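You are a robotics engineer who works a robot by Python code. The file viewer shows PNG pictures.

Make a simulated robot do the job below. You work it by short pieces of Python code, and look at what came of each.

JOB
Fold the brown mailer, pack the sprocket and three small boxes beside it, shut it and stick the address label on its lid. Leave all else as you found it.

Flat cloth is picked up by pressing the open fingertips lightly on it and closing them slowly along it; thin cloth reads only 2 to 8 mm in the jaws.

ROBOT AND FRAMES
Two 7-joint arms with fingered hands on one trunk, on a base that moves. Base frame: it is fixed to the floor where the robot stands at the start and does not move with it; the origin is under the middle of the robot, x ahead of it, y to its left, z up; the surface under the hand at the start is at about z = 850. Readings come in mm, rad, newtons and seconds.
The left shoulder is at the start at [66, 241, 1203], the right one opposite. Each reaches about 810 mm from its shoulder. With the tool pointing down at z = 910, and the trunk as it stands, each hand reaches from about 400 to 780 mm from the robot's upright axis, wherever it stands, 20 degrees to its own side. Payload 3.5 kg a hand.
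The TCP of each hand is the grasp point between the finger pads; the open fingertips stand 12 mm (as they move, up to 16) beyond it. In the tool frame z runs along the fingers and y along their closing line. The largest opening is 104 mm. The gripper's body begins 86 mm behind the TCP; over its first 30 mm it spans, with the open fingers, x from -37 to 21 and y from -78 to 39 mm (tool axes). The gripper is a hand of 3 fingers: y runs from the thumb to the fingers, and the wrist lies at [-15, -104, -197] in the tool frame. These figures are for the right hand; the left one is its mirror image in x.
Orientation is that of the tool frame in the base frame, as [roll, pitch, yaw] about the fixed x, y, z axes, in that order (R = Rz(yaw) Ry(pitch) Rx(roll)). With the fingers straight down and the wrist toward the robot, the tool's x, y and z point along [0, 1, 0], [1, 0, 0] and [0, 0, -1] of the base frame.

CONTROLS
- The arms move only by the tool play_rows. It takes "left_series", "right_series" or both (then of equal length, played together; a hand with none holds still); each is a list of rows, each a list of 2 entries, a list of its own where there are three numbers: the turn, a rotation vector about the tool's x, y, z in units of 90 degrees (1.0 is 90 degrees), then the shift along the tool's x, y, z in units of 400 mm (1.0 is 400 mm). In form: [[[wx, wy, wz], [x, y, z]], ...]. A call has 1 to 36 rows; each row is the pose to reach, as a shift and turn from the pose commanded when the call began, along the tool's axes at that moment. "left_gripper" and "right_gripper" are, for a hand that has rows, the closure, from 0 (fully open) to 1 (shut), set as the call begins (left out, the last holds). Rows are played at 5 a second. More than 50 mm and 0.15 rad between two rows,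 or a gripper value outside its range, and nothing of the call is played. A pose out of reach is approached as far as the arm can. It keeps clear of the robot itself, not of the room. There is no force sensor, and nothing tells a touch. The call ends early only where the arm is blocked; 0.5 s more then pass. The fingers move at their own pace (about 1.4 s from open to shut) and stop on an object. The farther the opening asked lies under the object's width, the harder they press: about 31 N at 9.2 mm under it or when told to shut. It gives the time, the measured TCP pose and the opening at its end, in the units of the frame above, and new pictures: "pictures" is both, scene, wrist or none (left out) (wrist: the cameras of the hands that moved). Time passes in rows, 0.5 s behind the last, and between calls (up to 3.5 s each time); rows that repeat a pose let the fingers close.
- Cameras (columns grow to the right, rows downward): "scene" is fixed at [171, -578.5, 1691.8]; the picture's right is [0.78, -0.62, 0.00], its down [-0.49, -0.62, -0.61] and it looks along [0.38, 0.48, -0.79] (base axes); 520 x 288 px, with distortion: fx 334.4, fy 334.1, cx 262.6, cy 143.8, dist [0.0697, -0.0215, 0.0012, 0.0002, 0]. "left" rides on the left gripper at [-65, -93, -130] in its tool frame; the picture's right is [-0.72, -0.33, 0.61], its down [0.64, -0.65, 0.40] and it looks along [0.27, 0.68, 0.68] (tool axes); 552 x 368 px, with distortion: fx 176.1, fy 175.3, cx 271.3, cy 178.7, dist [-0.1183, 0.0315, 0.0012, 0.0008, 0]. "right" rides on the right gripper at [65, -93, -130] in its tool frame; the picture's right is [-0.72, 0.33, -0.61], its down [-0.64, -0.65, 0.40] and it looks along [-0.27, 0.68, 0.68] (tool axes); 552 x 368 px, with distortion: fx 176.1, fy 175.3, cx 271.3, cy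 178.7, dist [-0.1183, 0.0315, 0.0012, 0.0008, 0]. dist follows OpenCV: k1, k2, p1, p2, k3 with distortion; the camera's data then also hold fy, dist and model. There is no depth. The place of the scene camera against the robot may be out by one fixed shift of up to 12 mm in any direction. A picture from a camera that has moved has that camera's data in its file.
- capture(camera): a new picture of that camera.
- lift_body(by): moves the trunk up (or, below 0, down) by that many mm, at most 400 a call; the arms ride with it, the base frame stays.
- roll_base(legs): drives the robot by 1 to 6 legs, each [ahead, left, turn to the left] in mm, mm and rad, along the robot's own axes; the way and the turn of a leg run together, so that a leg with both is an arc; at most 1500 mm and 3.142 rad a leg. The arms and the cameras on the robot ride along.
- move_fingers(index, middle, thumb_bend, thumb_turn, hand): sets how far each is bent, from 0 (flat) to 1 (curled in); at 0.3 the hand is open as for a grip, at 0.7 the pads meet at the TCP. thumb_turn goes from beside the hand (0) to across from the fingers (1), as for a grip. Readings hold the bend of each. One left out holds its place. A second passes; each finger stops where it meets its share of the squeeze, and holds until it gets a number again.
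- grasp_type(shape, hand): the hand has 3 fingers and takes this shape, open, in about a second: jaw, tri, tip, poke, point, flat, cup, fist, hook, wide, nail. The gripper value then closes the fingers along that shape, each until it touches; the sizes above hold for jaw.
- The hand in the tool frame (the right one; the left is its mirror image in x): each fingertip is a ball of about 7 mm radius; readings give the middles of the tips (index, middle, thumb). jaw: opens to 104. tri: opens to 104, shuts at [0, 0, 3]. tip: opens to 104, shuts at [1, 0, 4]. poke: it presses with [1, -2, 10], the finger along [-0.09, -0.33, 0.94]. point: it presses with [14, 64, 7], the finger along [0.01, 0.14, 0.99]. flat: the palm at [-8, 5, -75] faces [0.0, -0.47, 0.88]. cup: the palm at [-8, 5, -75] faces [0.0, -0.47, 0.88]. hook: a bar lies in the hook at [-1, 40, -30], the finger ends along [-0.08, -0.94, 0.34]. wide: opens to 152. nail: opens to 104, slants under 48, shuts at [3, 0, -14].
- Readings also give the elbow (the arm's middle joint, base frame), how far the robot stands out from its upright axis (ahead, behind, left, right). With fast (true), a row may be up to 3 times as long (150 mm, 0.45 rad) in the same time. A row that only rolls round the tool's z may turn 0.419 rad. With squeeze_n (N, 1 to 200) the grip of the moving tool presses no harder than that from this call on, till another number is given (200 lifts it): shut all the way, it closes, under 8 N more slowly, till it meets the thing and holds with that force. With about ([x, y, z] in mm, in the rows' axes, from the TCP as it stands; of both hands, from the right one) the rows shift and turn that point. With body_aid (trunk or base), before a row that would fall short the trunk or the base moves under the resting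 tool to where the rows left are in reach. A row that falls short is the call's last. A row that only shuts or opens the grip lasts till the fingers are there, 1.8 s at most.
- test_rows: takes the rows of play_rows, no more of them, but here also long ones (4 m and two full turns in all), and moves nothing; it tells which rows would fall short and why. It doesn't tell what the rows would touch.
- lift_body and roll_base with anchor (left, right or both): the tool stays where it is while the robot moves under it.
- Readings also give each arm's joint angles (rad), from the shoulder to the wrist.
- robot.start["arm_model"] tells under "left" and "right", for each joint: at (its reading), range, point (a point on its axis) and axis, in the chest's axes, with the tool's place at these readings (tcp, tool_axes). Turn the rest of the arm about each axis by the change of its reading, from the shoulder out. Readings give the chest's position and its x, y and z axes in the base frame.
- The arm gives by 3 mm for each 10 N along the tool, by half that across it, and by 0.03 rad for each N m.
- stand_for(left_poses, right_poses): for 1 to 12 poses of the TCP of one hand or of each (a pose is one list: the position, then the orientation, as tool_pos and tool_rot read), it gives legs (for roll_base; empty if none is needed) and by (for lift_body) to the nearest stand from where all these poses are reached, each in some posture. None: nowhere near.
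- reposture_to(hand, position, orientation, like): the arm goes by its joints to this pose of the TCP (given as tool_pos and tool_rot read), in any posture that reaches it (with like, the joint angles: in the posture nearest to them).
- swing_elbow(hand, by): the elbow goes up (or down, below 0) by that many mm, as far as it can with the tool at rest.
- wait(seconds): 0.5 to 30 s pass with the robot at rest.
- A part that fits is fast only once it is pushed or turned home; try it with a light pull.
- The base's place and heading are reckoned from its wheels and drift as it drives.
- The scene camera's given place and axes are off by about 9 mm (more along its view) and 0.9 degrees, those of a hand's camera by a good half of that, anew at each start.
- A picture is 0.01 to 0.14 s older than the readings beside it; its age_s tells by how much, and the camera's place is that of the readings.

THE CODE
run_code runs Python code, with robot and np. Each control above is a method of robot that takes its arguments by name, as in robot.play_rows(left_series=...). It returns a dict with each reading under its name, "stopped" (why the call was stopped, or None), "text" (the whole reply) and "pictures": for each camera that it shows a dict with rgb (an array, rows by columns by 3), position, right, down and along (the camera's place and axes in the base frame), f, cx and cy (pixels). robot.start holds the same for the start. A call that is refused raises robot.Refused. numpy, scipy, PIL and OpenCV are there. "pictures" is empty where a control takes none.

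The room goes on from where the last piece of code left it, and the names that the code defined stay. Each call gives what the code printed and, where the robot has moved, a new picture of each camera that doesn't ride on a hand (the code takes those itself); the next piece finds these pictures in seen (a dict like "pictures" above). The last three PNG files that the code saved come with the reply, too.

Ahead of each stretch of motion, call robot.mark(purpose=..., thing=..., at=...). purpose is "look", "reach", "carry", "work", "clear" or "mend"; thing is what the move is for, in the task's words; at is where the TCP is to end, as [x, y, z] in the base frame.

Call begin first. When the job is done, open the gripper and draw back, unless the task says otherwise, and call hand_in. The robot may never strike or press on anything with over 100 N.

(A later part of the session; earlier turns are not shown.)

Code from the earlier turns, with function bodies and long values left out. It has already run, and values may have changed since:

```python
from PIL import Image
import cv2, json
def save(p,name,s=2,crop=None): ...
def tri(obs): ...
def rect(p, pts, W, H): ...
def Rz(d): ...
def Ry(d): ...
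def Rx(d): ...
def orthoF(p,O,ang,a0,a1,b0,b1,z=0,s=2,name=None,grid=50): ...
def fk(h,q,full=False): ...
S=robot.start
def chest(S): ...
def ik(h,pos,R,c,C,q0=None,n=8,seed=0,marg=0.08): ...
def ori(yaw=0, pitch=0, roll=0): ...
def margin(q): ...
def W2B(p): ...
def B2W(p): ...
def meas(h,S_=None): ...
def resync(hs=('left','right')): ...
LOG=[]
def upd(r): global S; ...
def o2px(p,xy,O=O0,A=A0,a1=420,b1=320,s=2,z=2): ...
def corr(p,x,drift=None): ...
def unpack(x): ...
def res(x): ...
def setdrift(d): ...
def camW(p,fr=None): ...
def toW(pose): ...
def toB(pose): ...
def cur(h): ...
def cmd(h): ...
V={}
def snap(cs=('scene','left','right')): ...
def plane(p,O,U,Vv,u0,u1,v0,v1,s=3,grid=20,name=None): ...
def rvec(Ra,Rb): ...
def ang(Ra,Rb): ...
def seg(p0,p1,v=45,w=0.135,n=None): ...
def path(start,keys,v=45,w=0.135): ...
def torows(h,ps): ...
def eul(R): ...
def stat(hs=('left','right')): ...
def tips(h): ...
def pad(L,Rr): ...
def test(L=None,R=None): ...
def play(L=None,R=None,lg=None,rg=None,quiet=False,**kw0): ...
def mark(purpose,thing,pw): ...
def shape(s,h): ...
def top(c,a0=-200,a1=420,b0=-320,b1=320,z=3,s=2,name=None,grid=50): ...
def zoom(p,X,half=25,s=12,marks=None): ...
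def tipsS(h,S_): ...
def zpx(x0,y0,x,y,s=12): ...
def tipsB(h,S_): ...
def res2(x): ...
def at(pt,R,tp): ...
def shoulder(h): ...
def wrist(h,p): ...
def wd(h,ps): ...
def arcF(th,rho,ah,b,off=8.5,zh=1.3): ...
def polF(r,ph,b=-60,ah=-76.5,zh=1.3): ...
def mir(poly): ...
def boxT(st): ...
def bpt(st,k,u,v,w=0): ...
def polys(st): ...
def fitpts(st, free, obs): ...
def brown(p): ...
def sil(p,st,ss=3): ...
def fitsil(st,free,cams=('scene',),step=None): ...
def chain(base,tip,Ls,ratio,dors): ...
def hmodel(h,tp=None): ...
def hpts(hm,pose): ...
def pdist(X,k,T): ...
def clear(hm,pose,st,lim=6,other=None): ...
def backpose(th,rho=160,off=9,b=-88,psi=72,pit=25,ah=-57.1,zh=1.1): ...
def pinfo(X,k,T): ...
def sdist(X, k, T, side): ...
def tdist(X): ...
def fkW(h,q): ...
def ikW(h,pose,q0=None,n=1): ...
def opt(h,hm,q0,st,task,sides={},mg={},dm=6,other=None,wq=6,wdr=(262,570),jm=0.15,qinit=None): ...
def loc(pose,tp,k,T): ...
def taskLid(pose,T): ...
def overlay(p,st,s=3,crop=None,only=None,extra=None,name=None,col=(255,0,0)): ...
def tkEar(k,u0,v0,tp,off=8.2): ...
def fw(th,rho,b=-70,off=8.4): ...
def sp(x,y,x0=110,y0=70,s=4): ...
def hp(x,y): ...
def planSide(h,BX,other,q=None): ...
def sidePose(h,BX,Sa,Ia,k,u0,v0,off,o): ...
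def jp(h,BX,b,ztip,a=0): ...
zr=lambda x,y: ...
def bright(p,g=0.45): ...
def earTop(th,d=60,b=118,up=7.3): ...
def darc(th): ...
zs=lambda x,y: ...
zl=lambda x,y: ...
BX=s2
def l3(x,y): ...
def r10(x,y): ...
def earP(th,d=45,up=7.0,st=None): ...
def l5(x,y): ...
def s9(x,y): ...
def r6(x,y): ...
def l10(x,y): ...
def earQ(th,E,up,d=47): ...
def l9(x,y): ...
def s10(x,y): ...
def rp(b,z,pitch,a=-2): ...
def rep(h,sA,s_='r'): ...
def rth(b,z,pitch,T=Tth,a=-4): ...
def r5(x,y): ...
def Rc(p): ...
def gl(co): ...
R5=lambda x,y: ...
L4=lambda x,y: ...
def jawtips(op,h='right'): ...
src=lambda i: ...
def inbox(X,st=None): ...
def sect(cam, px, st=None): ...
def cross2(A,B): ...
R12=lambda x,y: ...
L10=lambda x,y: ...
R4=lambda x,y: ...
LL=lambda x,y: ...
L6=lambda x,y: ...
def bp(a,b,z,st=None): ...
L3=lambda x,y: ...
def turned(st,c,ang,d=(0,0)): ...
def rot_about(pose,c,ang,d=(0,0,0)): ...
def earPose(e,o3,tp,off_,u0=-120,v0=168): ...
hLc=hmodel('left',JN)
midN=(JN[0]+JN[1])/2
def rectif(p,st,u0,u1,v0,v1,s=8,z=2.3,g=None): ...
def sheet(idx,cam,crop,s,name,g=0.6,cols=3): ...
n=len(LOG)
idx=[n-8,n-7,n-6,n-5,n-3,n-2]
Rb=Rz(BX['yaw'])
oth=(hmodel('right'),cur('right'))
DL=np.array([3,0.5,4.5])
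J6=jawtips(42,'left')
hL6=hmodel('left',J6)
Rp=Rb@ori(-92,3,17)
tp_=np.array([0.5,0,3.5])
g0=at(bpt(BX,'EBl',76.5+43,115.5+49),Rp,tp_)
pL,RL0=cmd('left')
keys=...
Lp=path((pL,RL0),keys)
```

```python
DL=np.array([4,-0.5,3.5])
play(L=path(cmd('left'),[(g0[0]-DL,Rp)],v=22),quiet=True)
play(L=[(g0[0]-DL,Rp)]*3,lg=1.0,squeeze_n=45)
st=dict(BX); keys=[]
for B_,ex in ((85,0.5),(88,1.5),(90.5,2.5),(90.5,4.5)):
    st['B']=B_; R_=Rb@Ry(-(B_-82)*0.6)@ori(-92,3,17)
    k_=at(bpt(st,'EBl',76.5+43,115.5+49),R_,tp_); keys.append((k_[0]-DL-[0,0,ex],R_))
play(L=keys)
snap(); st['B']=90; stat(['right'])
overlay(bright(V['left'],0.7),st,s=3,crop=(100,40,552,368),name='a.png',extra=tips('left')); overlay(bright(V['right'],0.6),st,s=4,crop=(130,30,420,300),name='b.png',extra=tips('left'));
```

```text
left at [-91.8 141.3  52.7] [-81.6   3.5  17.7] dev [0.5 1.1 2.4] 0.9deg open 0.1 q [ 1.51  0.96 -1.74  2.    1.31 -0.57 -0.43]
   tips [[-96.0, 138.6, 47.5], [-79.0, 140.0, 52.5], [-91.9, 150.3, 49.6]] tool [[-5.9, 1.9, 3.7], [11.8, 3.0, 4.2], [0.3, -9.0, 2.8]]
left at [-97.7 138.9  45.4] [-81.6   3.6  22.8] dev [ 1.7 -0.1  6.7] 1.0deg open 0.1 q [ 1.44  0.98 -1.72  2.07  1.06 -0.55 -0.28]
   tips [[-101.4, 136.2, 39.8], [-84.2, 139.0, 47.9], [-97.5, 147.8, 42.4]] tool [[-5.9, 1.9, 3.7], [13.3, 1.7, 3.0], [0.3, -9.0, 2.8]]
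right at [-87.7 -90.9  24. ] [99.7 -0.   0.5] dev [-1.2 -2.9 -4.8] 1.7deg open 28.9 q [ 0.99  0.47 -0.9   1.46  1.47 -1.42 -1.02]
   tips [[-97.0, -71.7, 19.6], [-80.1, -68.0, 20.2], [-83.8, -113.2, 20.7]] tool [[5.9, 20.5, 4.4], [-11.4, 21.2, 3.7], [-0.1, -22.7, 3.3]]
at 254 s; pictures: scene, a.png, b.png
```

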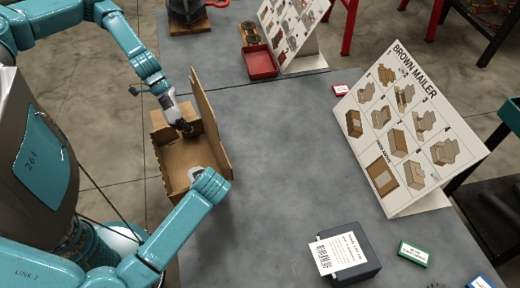

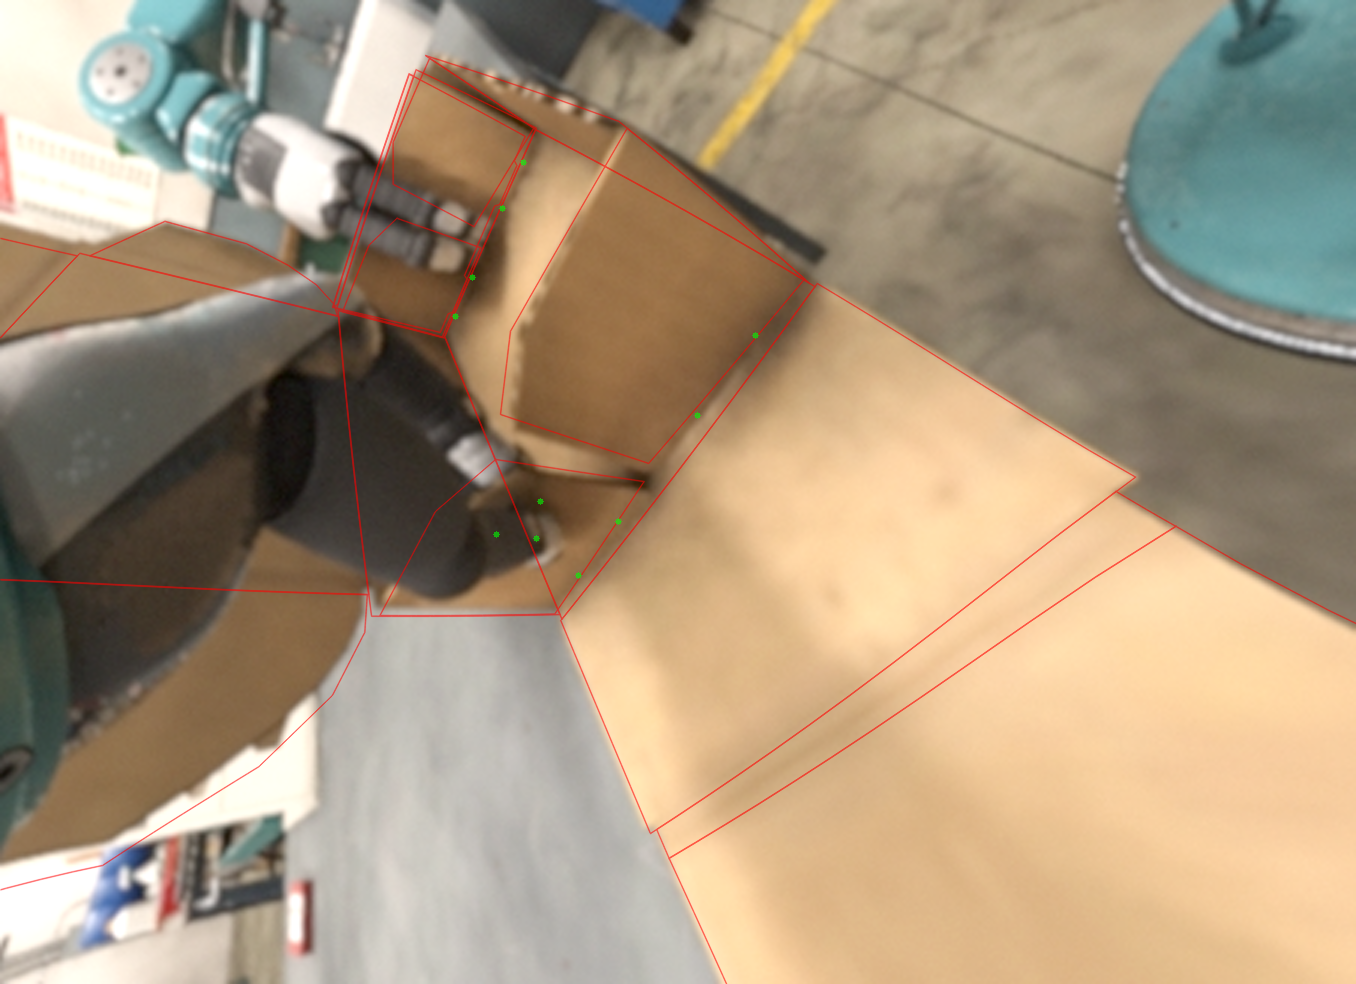

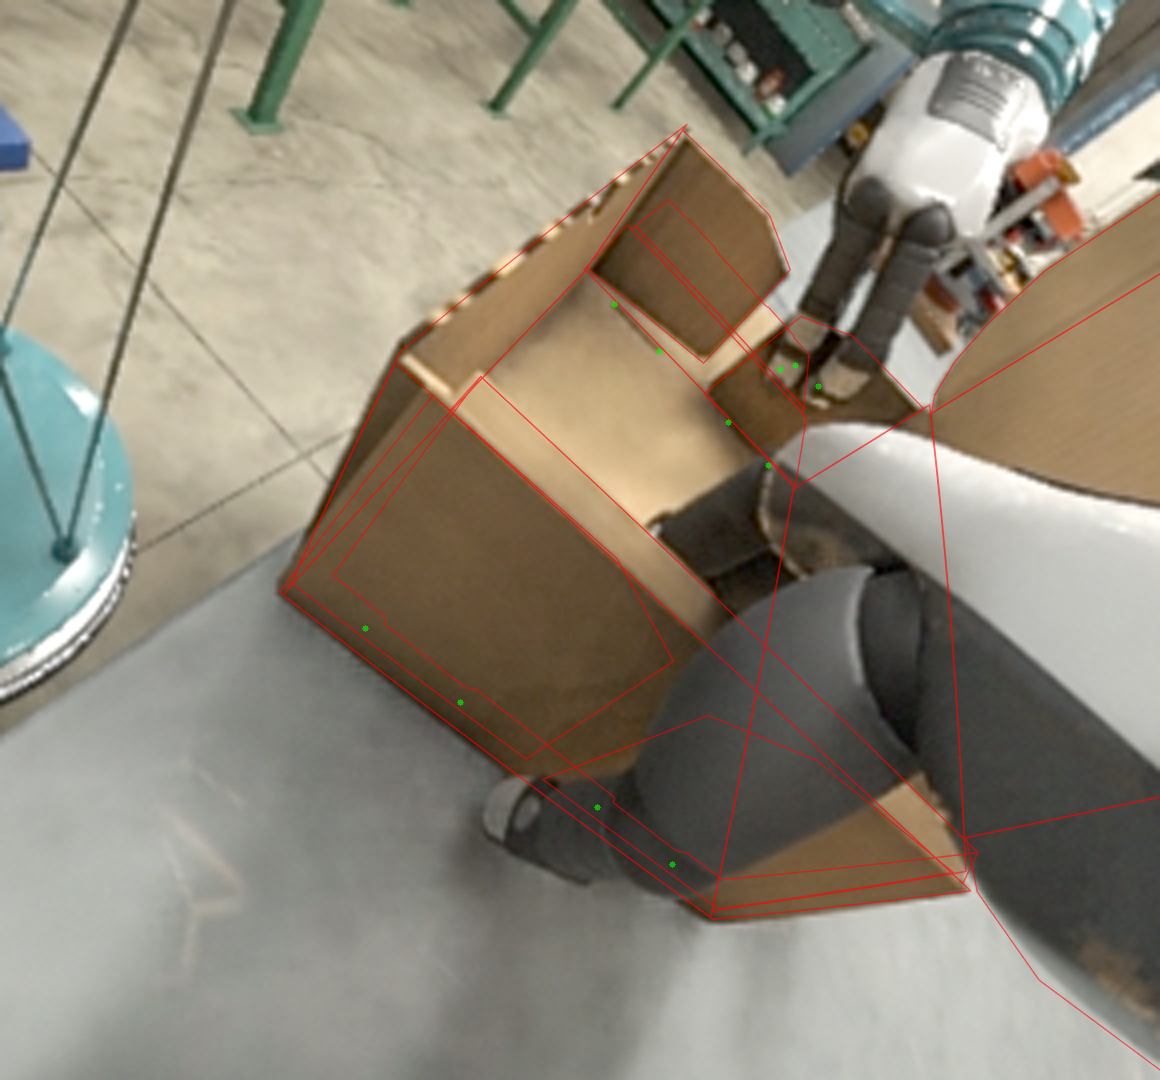

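```python
pC,RC=cmd('right'); pL,RL0=cmd('left')
mark('mend','mailer: clamp the right fold',pC)
play(R=[(pC+[0,0,-1],RC)]*2,rg=1.0,squeeze_n=14)
BX['B']=90.5
gp=earPose(88,(-90,0,3),np.array([1,0,3.5]),0,u0=-124,v0=166)
DL=np.array([2,0,3.0])
Lp=[(pL+[0,0,3],RL0),(pL+[0,0,5],RL0)]+path((pL+[0,0,5],RL0),[(gp[0]-DL,gp[1])],v=20)
mark('mend','mailer: right the front wall by its ear',gp[0])
play(L=Lp,lg=0.68)
snap(); st=dict(BX); st['EFl']=88; print(inbox(tips('left')).round(1)); stat(['right'])
overlay(bright(V['left'],0.7),st,s=3,crop=(100,40,552,368),name='a.png',extra=tips('left')); overlay(bright(V['right'],0.6),st,s=4,crop=(130,30,420,300),name='b.png',extra=tips('left'));
```

```text
right at [-89.2 -90.9  21.7] [99.7 -0.   0.5] dev [-2.7 -2.9 -6.1] 1.7deg open 14.4 q [ 0.99  0.47 -0.9   1.46  1.47 -1.42 -1.03]
   tips [[-98.4, -75.1, 17.1], [-81.8, -74.0, 17.9], [-87.0, -104.5, 18.8]] tool [[6.3, 17.1, 4.6], [-10.2, 15.4, 3.7], [0.1, -13.8, 2.9]]
left at [-154.2  131.8   59. ] [-79.9   0.4   3.6] dev [ 2.1 -0.8  4.1] 0.7deg open 32.8 q [ 1.55  0.96 -1.75  2.09  1.47 -0.71 -0.3 ]
   tips [[-155.5, 107.2, 54.5], [-138.5, 110.0, 55.7], [-157.7, 156.6, 55.3]] tool [[-5.9, 24.0, 4.3], [11.4, 24.2, 4.2], [0.6, -25.1, 3.6]]
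[[-39.2  92.5  54.5]
 [-21.9  92.3  55.7]
 [-32.7 141.6  55.3]]
right at [-89.  -91.   21.5] [99.8 -0.   0.5] dev [-2.4 -3.  -6.3] 1.7deg open 12.5 q [ 0.99  0.47 -0.9   1.46  1.47 -1.42 -1.03]
   tips [[-95.5, -80.5, 18.3], [-81.2, -76.6, 18.6], [-88.0, -97.5, 19.9]] tool [[4.6, 11.4, 3.2], [-10.1, 12.8, 2.8], [0.1, -6.6, 1.6]]
at 257 s; pictures: scene, a.png, b.png
```

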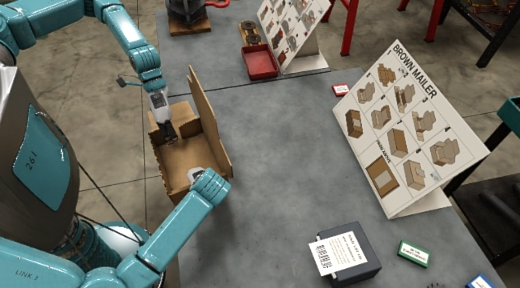

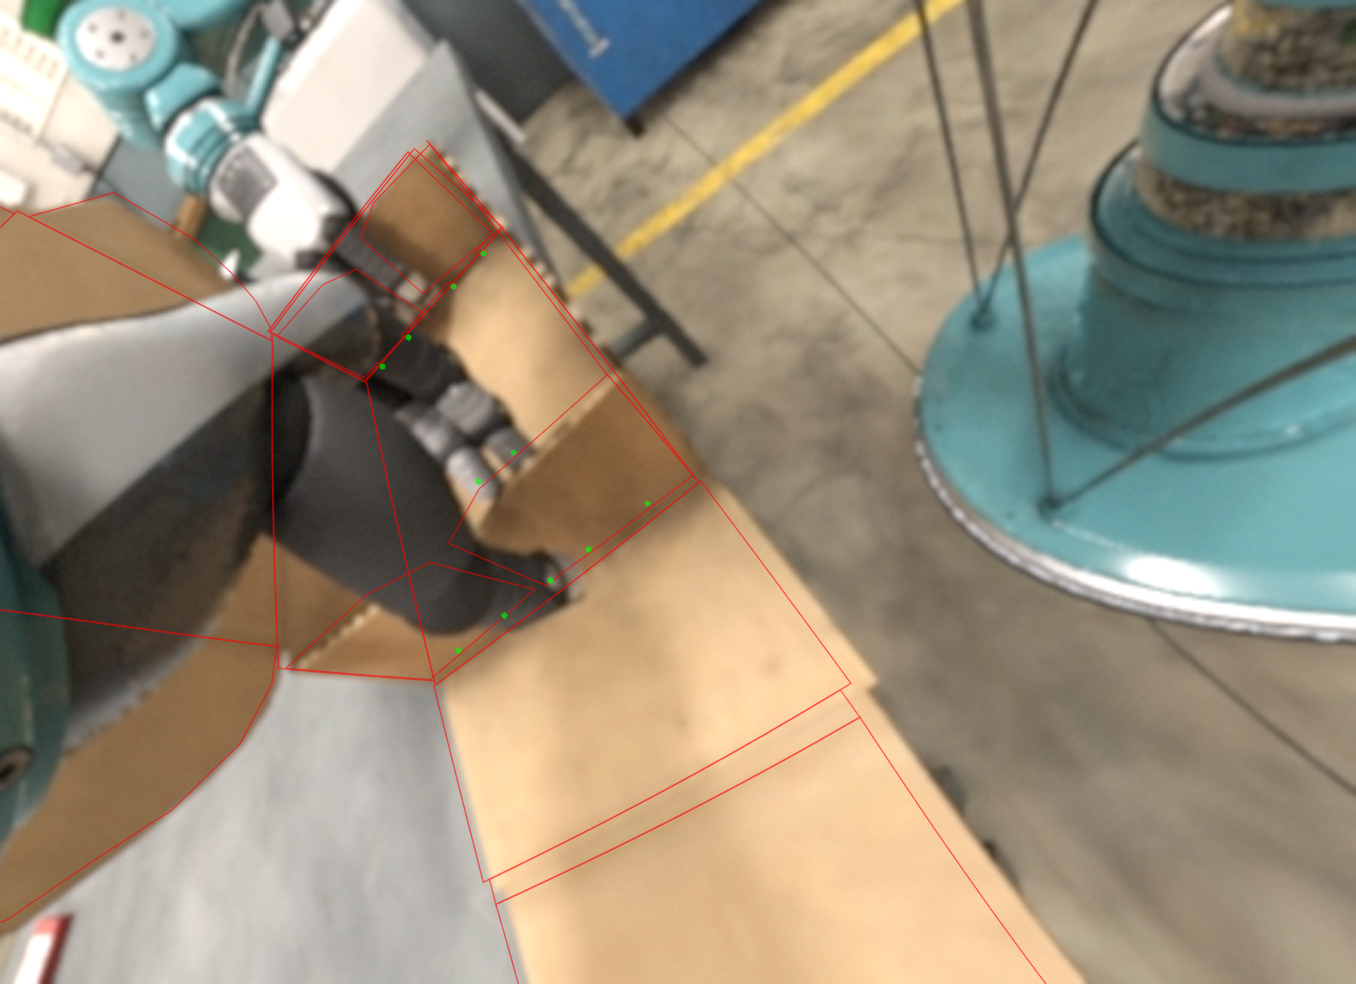

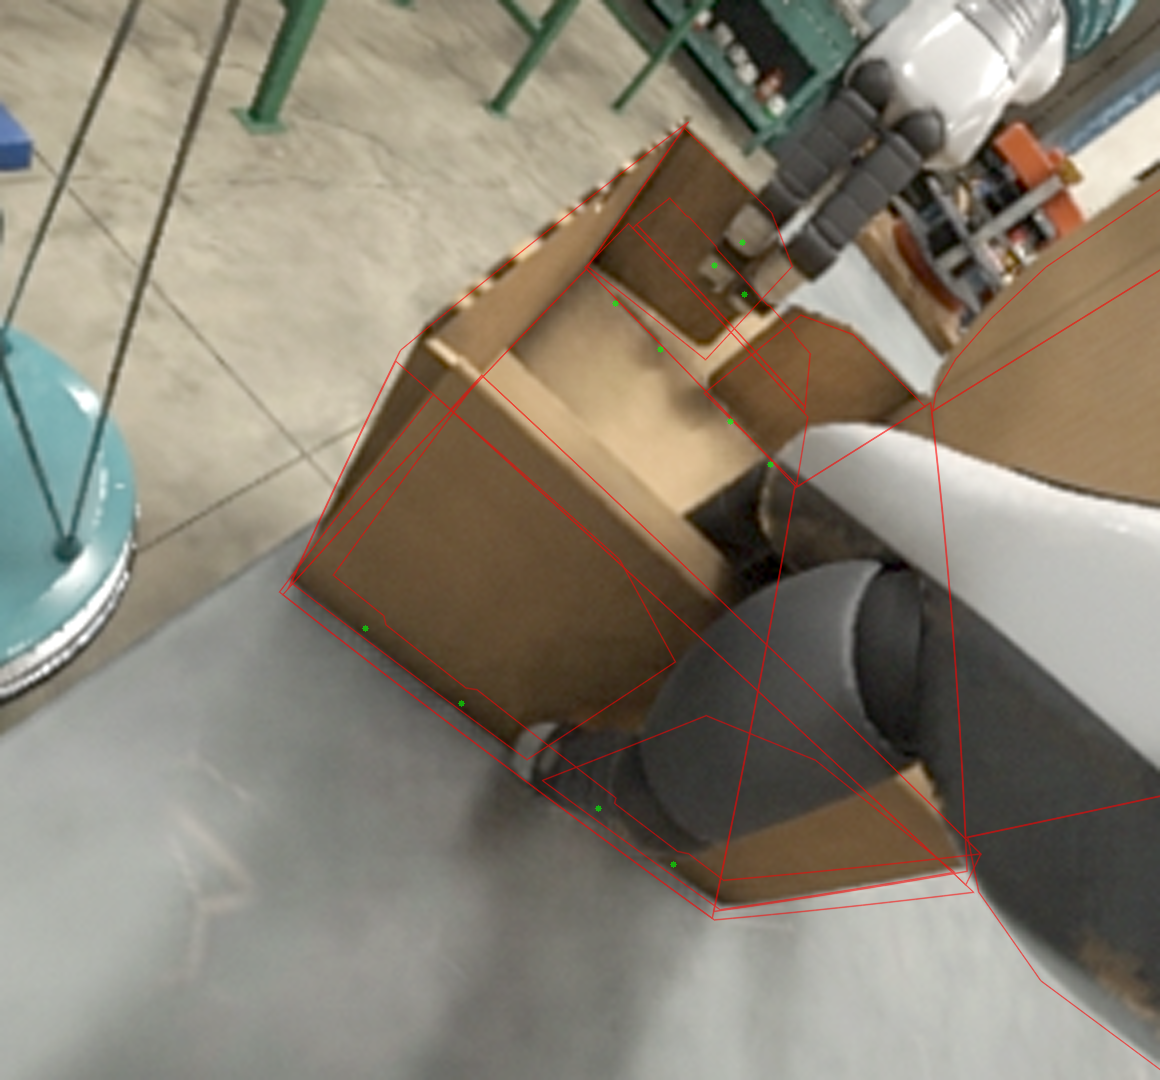

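```python
obs=[(V['right'],'Sr',-77.5,-118,R4(291,580)),(V['right'],'Sr',77.5,-118,R4(722,903)),(V['right'],'Sr',-77.5,-197,R4(456,368)),
(V['right'],'F',-154.6,-115.8,R4(425,331)),(V['right'],'EBl',79,187,R4(708,378)),(V['right'],'EBl',138,187,R4(797,309)),(V['right'],'F',-154.6,115.8,R4(688,120)),(V['right'],'EFl',-79,187,R4(703,345)),(V['right'],'B',155,115.8,R4(930,402)),
(V['left'],'Sl',-77.5,197,L3(877,685)),(V['left'],'Sl',77.5,197,L3(490,878)),(V['left'],'B',155,115.8,L3(285,665)),(V['left'],'base',76.5,116,L3(440,680)),(V['left'],'EFl',-138,187,L3(480,528)),(V['left'],'F',-154.6,115.8,L3(618,372))]
st=dict(BX); st['EFl']=88
o_=fitpts(st,['a','b','yaw','F','B','EBl','EFl','Sr'],obs)
o2=fitpts(st,['a','b','yaw','F','B','EBl','EFl','Sr','z','tilt','roll'],obs)
upd(robot.capture(camera='left')); stat()
```

```text
{'a': -104.0, 'b': 26.4, 'yaw': 10.9, 'F': 84.0, 'B': 89.3, 'EBl': 94.2, 'EFl': 90.9, 'Sr': 92.9} res [-2.4 -0.  -2.1 -0.5 -1.  -1.  -3.9  3.  -2.   0.7  0.2 -1.3 -1.3 -1.6 -1.7  2.1 -1.3 -2.6 -1.2 -1.3  1.8  4.6 -1.2  3.8  0.4  1.8 -8.   3.2 -1.2 -1.5]
{'a': -103.1, 'b': 25.0, 'yaw': 10.9, 'F': 83.8, 'B': 89.0, 'EBl': 91.3, 'EFl': 91.0, 'Sr': 89.8, 'z': 1.0, 'tilt': 0.3, 'roll': -1.2} res [-1.7  0.1  0.5  0.5 -1.  -1.  -1.6 -0.1 -2.   0.7  0.1 -1.5 -2.1 -0.7 -2.1  3.  -1.6 -2.  -2.6 -2.7  2.7  2.5 -0.6  4.3  0.4  1.  -7.1  3.3  0.1 -0.5]
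left at [-154.2  131.8   59. ] [-79.9   0.4   3.6] dev [ 2.1 -0.8  4.1] 0.7deg open 32.8 q [ 1.55  0.96 -1.75  2.09  1.47 -0.71 -0.3 ]
   tips [[-155.5, 107.2, 54.5], [-138.5, 110.0, 55.7], [-157.7, 156.6, 55.3]] tool [[-5.9, 24.0, 4.3], [11.4, 24.2, 4.2], [0.6, -25.1, 3.6]]
right at [-89.  -91.   21.5] [99.8 -0.   0.5] dev [-2.4 -3.  -6.3] 1.7deg open 12.5 q [ 0.99  0.47 -0.9   1.46  1.47 -1.42 -1.03]
   tips [[-95.5, -80.5, 18.3], [-81.2, -76.6, 18.6], [-88.0, -97.5, 19.9]] tool [[4.6, 11.4, 3.2], [-10.1, 12.8, 2.8], [0.1, -6.6, 1.6]]
at 257 s; pictures: none, as the robot has not moved
```

```python
BX.update(a=-103.5,b=25.7,yaw=10.9,F=83.5,B=89.5,EBl=92,EFl=90,Sr=90); Rb=Rz(BX['yaw'])
pL,RL0=cmd('left'); pC,RC=cmd('right')
mark('mend','mailer: right the front wall by its ear',pL)
g1=(pL+Rb@np.array([0,3,-2.]),RL0)
play(L=[g1]*3,lg=1.0,squeeze_n=45)
pL=g1[0]
ks=[(pL+Rb@np.array(d_),Rb@Ry(r_)@Rb.T@RL0) for d_,r_ in (((2,0,-3),1),((4,0,-7),2),((6,0,-11),3),((7.5,0,-14),4))]
play(L=ks)
snap(); stat(['right']); st=dict(BX); st.update(EFl=90,F=90); print(inbox(tips('left')).round(1),inbox(tips('right')).round(1))
overlay(bright(V['left'],0.7),st,s=3,crop=(100,40,552,368),name='a.png',extra=tips('left')); overlay(bright(V['right'],0.6),st,s=4,crop=(130,30,420,300),name='b.png',extra=tips('left'));
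```

```text
left at [-154.6  134.7   55.2] [-79.8   0.3   3.7] dev [ 2.2 -0.8  2.3] 0.8deg open 6.9 q [ 1.54  0.96 -1.75  2.09  1.47 -0.71 -0.31]
   tips [[-158.9, 127.0, 51.3], [-141.4, 126.1, 52.0], [-156.9, 148.2, 52.1]] tool [[-5.9, 6.8, 3.6], [11.2, 10.8, 4.0], [-0.1, -13.7, 3.0]]
left at [-146.3  135.1   46.9] [-79.7   1.1  -0.7] dev [ 3.1 -1.8  8. ] 1.1deg open 0.1 q [ 1.52  0.94 -1.73  1.99  1.62 -0.72 -0.43]
   tips [[-151.5, 129.6, 43.8], [-135.9, 133.2, 44.5], [-148.7, 142.9, 44.9]] tool [[-6.0, 4.5, 3.3], [10.0, 3.7, 2.3], [-0.9, -8.1, 1.9]]
right at [-89.3 -91.1  21.4] [99.8 -0.   0.5] dev [-2.8 -3.1 -6.4] 1.7deg open 11.5 q [ 0.99  0.47 -0.9   1.46  1.47 -1.42 -1.03]
   tips [[-96.8, -79.4, 19.1], [-81.6, -76.8, 18.5], [-88.3, -97.7, 19.8]] tool [[5.4, 12.8, 2.3], [-10.1, 12.8, 2.8], [0.1, -6.6, 1.6]]
[[-27.5 111.1  43.8]
 [-11.4 111.7  44.5]
 [-22.2 123.6  44.9]] [[ -13.3 -104.5   19.1]
 [   2.1 -104.8   18.5]
 [  -8.4 -124.    19.8]]
at 259 s; pictures: scene, a.png, b.png
```

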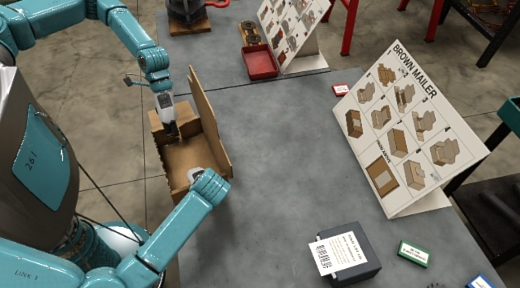

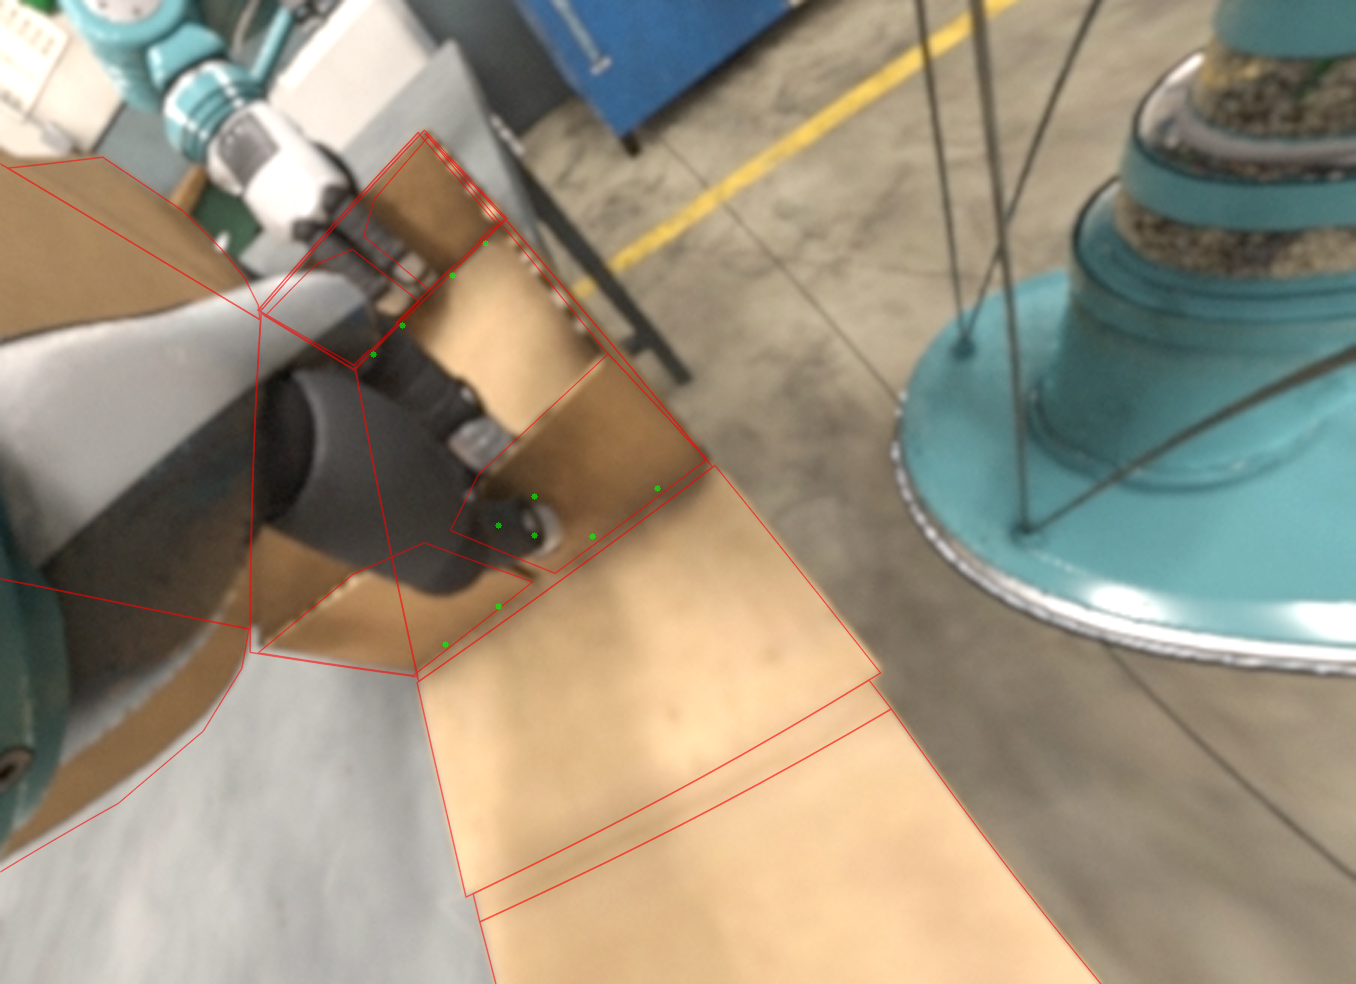

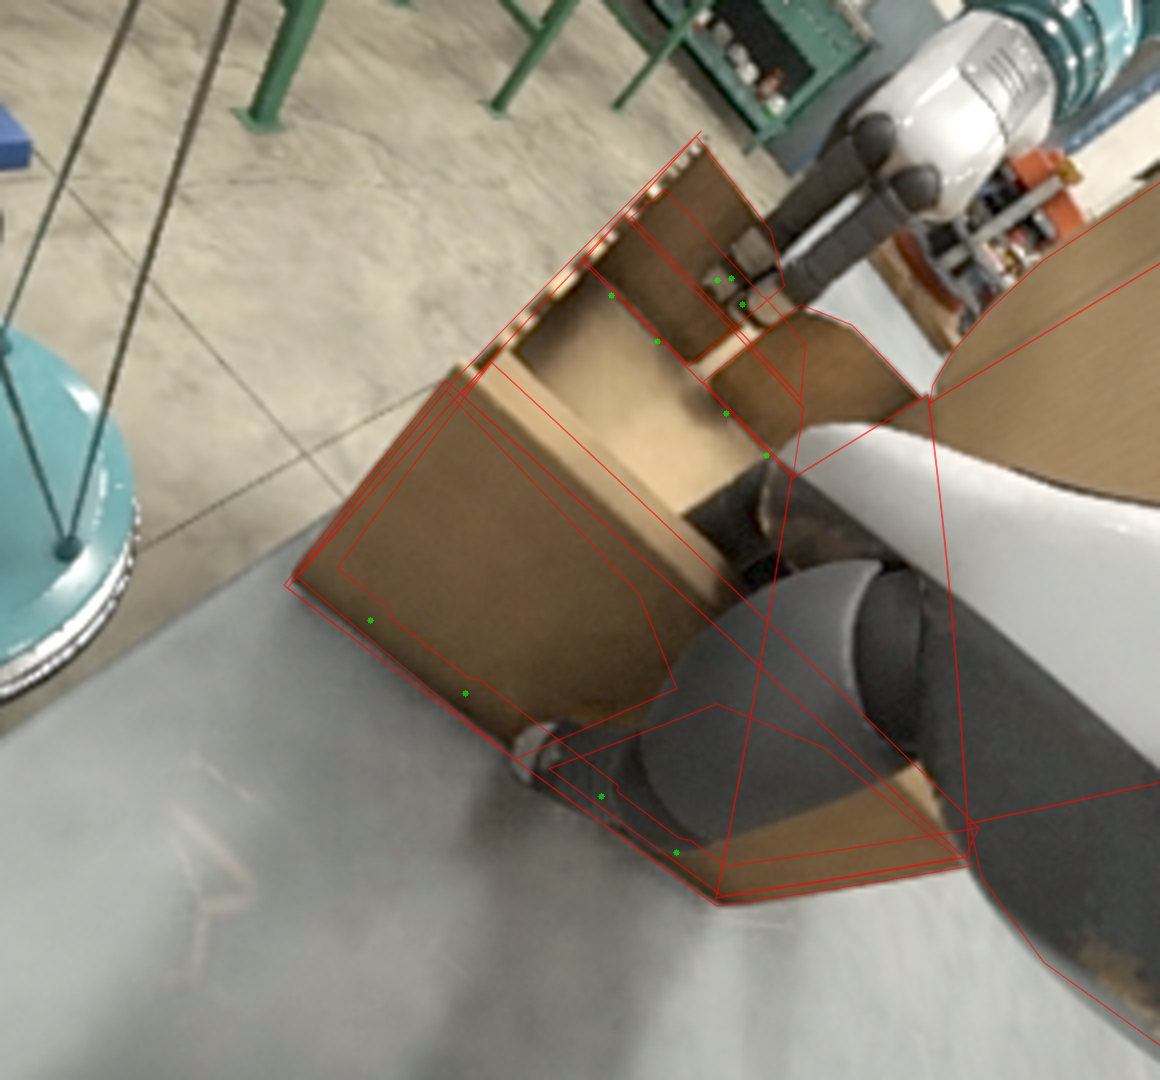

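```python
for i in range(len(LOG)-24,len(LOG)):
    s_=LOG[i][1]; print(i,round(s_['clock'],1),s_['right_opening'],s_['right_fingertips'],np.round(s_['right_tool_pos'],1))
print({k:v for k,v in S.items() if 'right' in k})
save(bright(V['left'],0.55),'a.png',s=12,crop=(200,70,290,175))
save(bright(V['right'],0.6),'b.png',s=8,crop=(190,90,390,270))
```

```text
85 212.8 9.2 [[6.1, 7.9, 3.2], [-9.7, 8.9, 2.4], [0.8, -10.5, 2.2]] [ 330.2 -112.3  869.1]
86 213.8 8.7 [[6.1, 7.9, 3.2], [-9.1, 9.2, 3.0], [-1.0, -9.5, 1.1]] [ 330.6 -113.   869.9]
87 216.3 9.3 [[6.9, 9.1, 3.0], [-9.8, 10.5, 4.3], [-0.1, -10.5, 2.0]] [ 330.  -112.3  866.8]
88 217.6 9.5 [[7.3, 7.8, 3.3], [-9.8, 10.3, 3.2], [-0.5, -10.2, 2.0]] [ 332.5 -112.3  866. ]
89 219.3 10.5 [[4.8, 9.6, 3.2], [-11.8, 9.7, 3.9], [-1.4, -10.9, 2.2]] [ 331.5 -110.7  868.5]
90 220.9 8.9 [[4.8, 9.6, 3.2], [-11.9, 9.7, 5.1], [1.4, -10.6, 2.1]] [ 332.3 -111.5  865.7]
91 223.7 7.1 [[6.4, 8.4, 3.7], [-11.3, 9.3, 2.7], [0.4, -10.1, 1.3]] [ 329.8 -110.   863.7]
92 225.6 6.6 [[11.8, 5.8, 2.6], [-10.5, 8.6, 2.6], [1.0, -10.8, 2.6]] [ 333.1 -110.5  863.5]
93 228.1 7.0 [[6.7, 7.2, 2.4], [-10.5, 8.6, 2.6], [-0.3, -9.4, 1.8]] [ 330.3 -111.6  862.4]
94 232.7 7.2 [[6.4, 9.4, 3.1], [-11.3, 9.3, 4.4], [-0.1, -11.2, 3.0]] [ 331.1 -110.7  865.5]
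95 235.8 5.9 [[6.2, 7.4, 3.0], [-11.3, 9.3, 4.4], [-0.1, -11.2, 3.0]] [ 331.3 -110.5  865.6]
96 237.5 5.8 [[6.2, 7.4, 3.0], [-11.3, 9.3, 4.4], [-0.1, -11.2, 3.0]] [ 331.3 -110.5  865.6]
97 237.5 5.8 [[6.2, 7.4, 3.0], [-11.3, 9.3, 4.4], [-0.1, -11.2, 3.0]] [ 331.3 -110.5  865.6]
98 239.3 5.9 [[6.2, 7.4, 3.0], [-11.3, 9.3, 4.4], [-0.1, -11.2, 3.0]] [ 331.1 -110.5  865.6]
99 241.8 29.6 [[6.5, 22.3, 4.5], [-11.5, 22.2, 3.9], [-0.1, -22.7, 3.3]] [ 328.8 -112.2  872.6]
100 244.0 29.5 [[6.5, 22.3, 4.5], [-11.5, 22.2, 3.9], [-0.1, -22.7, 3.3]] [ 327.2 -121.7  872.2]
101 245.1 28.8 [[6.5, 22.3, 4.5], [-11.5, 22.2, 3.9], [-0.1, -22.7, 3.3]] [ 327.3 -124.1  871. ]
102 246.5 28.8 [[5.9, 20.5, 4.4], [-11.4, 21.2, 3.7], [-0.1, -22.7, 3.3]] [ 330.1 -112.4  874.1]
103 248.0 28.9 [[5.9, 20.5, 4.4], [-11.4, 21.2, 3.7], [-0.1, -22.7, 3.3]] [ 330.4 -112.7  874.1]
104 248.0 28.9 [[5.9, 20.5, 4.4], [-11.4, 21.2, 3.7], [-0.1, -22.7, 3.3]] [ 330.4 -112.7  874.1]
105 249.8 28.9 [[5.9, 20.5, 4.4], [-11.4, 21.2, 3.7], [-0.1, -22.7, 3.3]] [ 330.5 -112.5  874. ]
106 254.2 28.9 [[5.9, 20.5, 4.4], [-11.4, 21.2, 3.7], [-0.1, -22.7, 3.3]] [ 330.1 -112.6  874. ]
107 256.7 12.5 [[4.6, 11.4, 3.2], [-10.1, 12.8, 2.8], [0.1, -6.6, 1.6]] [ 328.9 -112.2  871.5]
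108 259.1 11.5 [[5.4, 12.8, 2.3], [-10.1, 12.8, 2.8], [0.1, -6.6, 1.6]] [ 328.5 -112.2  871.4]
{'right_tool_pos': [328.5, -112.2, 871.4], 'right_tool_rot': [-3.141, -0.008, 2.899], 'right_opening': 11.5, 'right_shape': 'jaw', 'right_bend': [0.68, 0.66, 0.68, 1.0], 'right_fingertips': [[5.4, 12.8, 2.3], [-10.1, 12.8, 2.8], [0.1, -6.6, 1.6]], 'right_joint angles': [0.988, 0.471, -0.897, 1.464, 1.466, -1.421, -1.03], 'right_elbow': [48.2, -272.6, 1035.2], "right joints allow a turn about the tool's z of": [2.269, -2.094], 'right hand out of reach, approached as far as the arm can': 'row 2 (row 2: joint 4 at its end (1 is at the shoulder); short by 20.0 mm and 0.07 rad)', 'stopped in row 5 (right hand)': 'the arm was blocked; the commanded pose is now the measured one'}
at 259 s; pictures: a.png, b.png
```

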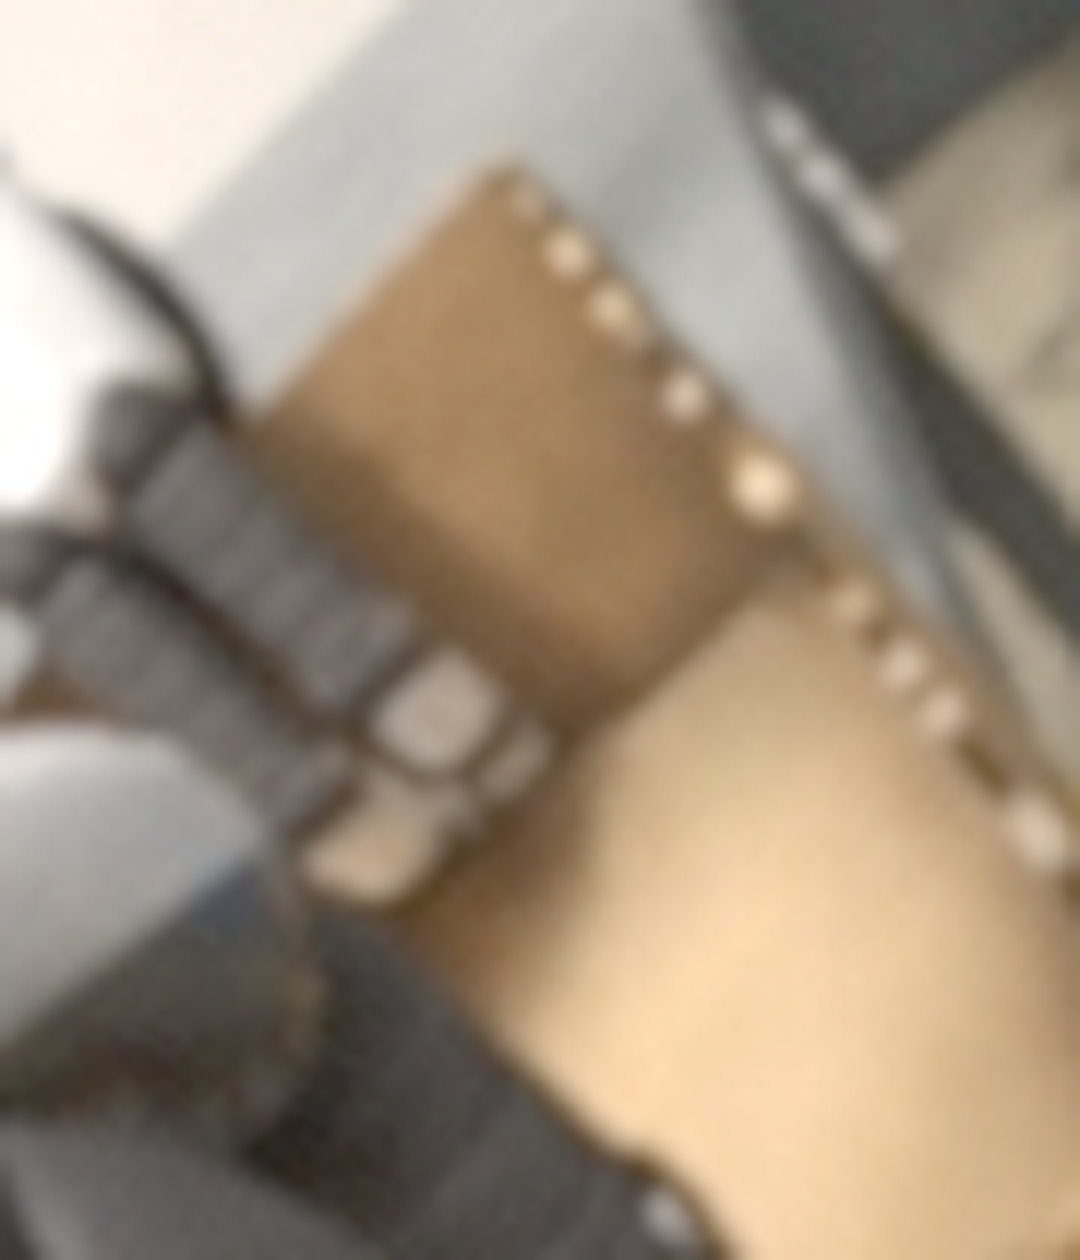

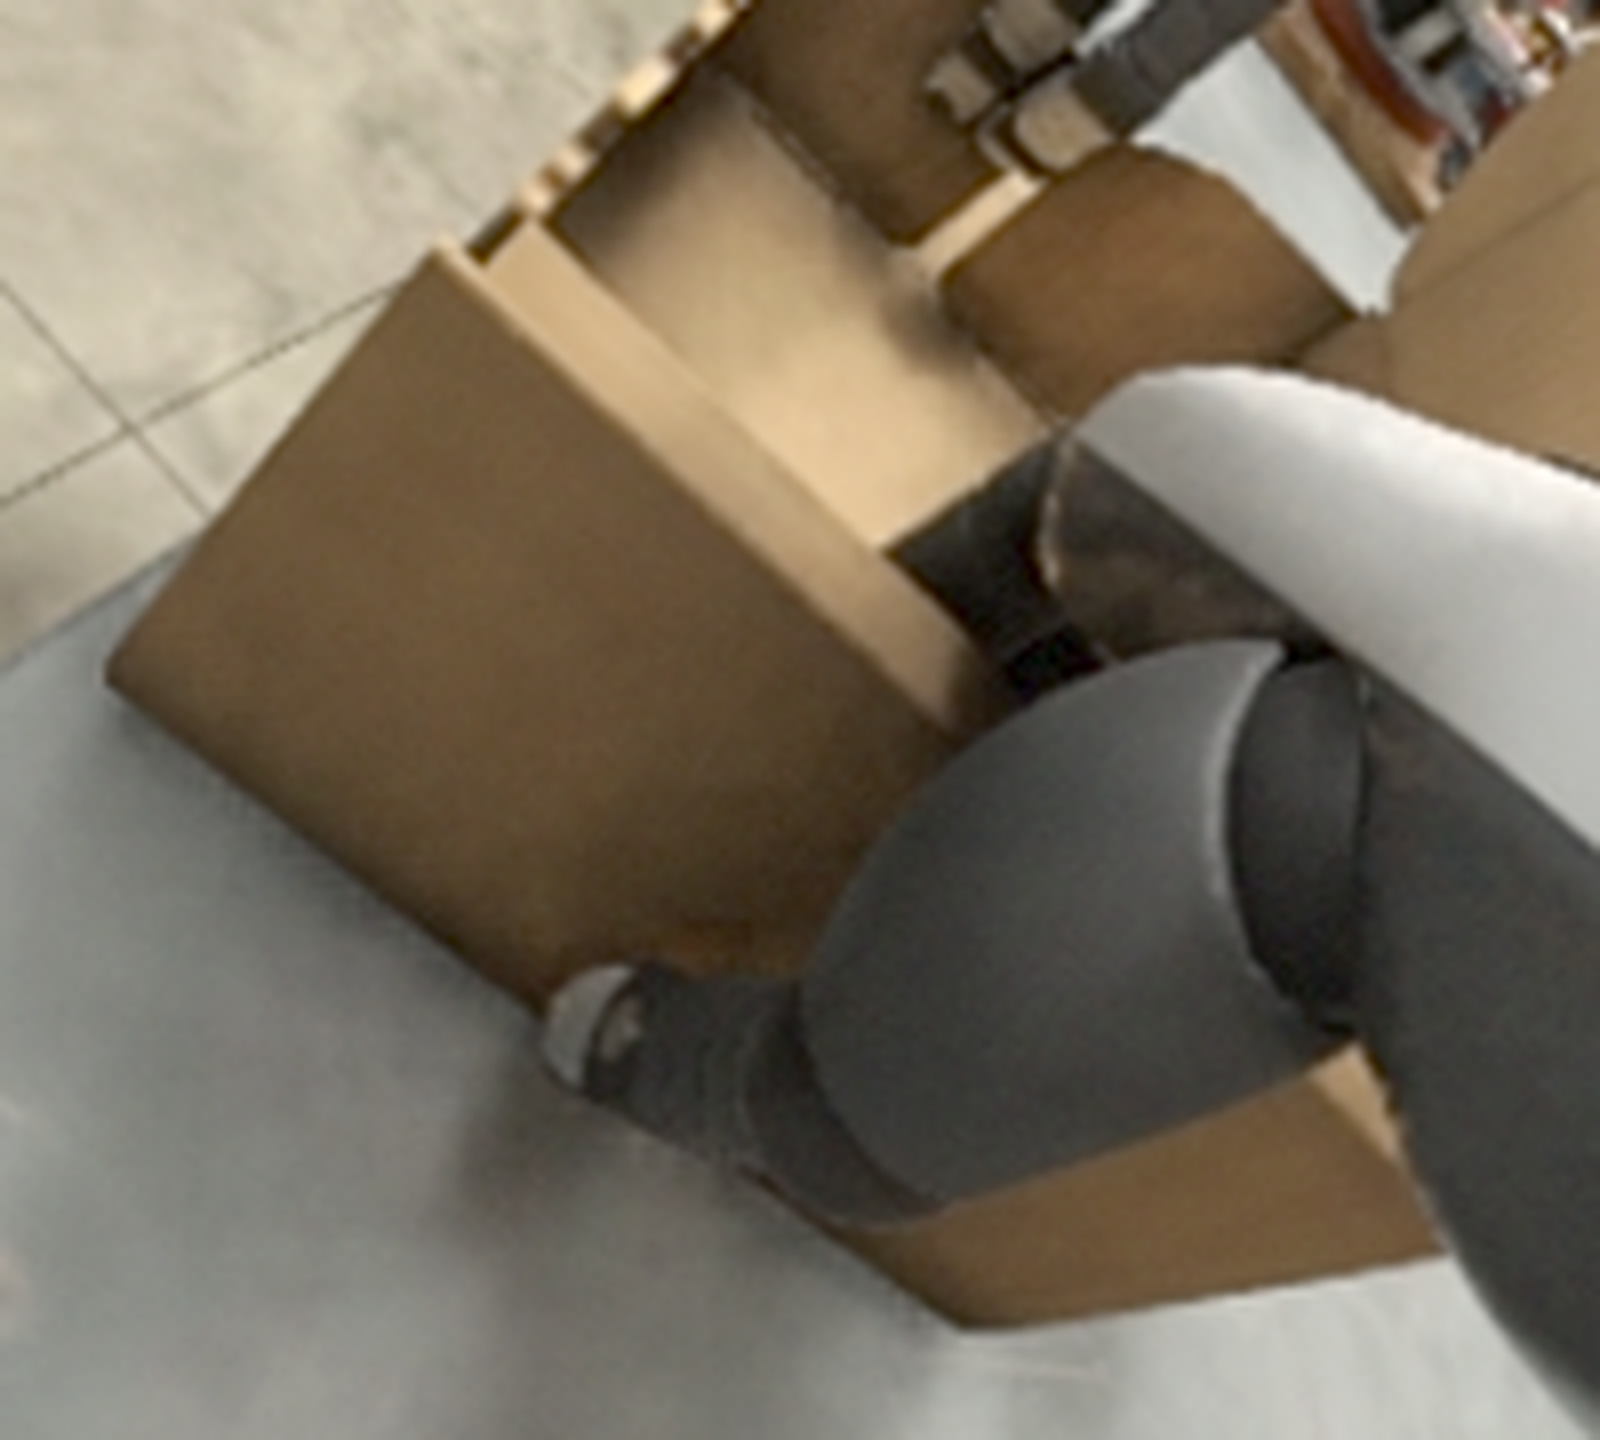

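```python
BX.update(F=90.3); pL,RL0=cmd('left'); pC,RC=cmd('right'); oth=(hmodel('right'),cur('right'))
DL=np.array([2.5,0,3.5])
Rs=Rb@ori(-88,18,7); sp0=at(bp(-54,-112,89),Rs,midN)
L1=[(pL+[0,0,4],RL0),(pL+[0,0,8],RL0)]
L1+=path(L1[-1],[(pL+Rb@np.array([-3,0,40]),RL0,32),(pL+Rb@np.array([-8,-20,78]),Rb@ori(-89,6,3),45)])
L2=path(L1[-1],[(sp0[0]-DL+Rb@np.array([-4,30,28]),Rs,45),(sp0[0]-DL+[0,0,12],Rs,20)])
print([clear(hL6,(p_[0]+DL,p_[1]),BX,lim=4,other=oth) for p_ in L1[2:]],[clear(hLc,(p_[0]+DL,p_[1]),BX,lim=5,other=oth) for p_ in L2])
mark('clear','brown mailer left front ear',L1[-1][0])
play(L=L1,R=[(pC+[0,0,-2],RC),(pC+[0,0,-4],RC)],lg=0.65,rg=1.0,squeeze_n=14,quiet=True)
mark('reach','mailer: press the right fold down',sp0[0])
play(L=L2,lg=1.0,squeeze_n=45)
snap(); stat(['right']); print(inbox(tips('left')).round(1))
overlay(bright(V['left'],0.7),BX,s=4,crop=(140,80,460,330),name='a.png',extra=tips('left')); overlay(bright(V['right'],0.6),BX,s=4,crop=(130,30,420,300),name='b.png',extra=tips('left'));
```

```text
[{}, {}, {}] [{}, {}, {}, {}, {'mid-otherhand+10': 3, 'midTip-otherhand+10': 4}, {'mid-otherhand+10': -1, 'midTip-otherhand+10': 1}]
left at [-134.5  -90.4  104.2] [-77.1  18.7   7.5] dev [ 4.8 -0.3  5.1] 0.9deg open 0.0 q [ 1.42  0.42 -1.58  1.92  0.91 -0.61  0.31]
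   tips [[-140.5, -96.2, 99.8], [-122.6, -91.2, 103.9], [-134.7, -87.9, 101.9]] tool [[-7.6, 3.0, 4.6], [11.3, 2.7, 2.8], [0.1, -3.1, 1.4]]
right at [-87.3 -90.1  19.6] [99.7  0.1  0.3] dev [-0.7 -2.1 -4.2] 1.5deg open 11.1 q [ 0.99  0.47 -0.9   1.46  1.46 -1.42 -1.03]
   tips [[-94.8, -78.4, 17.4], [-78.4, -76.2, 15.8], [-86.3, -96.6, 18.0]] tool [[5.4, 12.8, 2.3], [-11.1, 12.2, 3.8], [0.1, -6.6, 1.6]]
[[ -59.4 -112.7   99.8]
 [ -40.9 -111.2  103.9]
 [ -52.1 -105.7  101.9]]
at 262 s; pictures: scene, a.png, b.png
```

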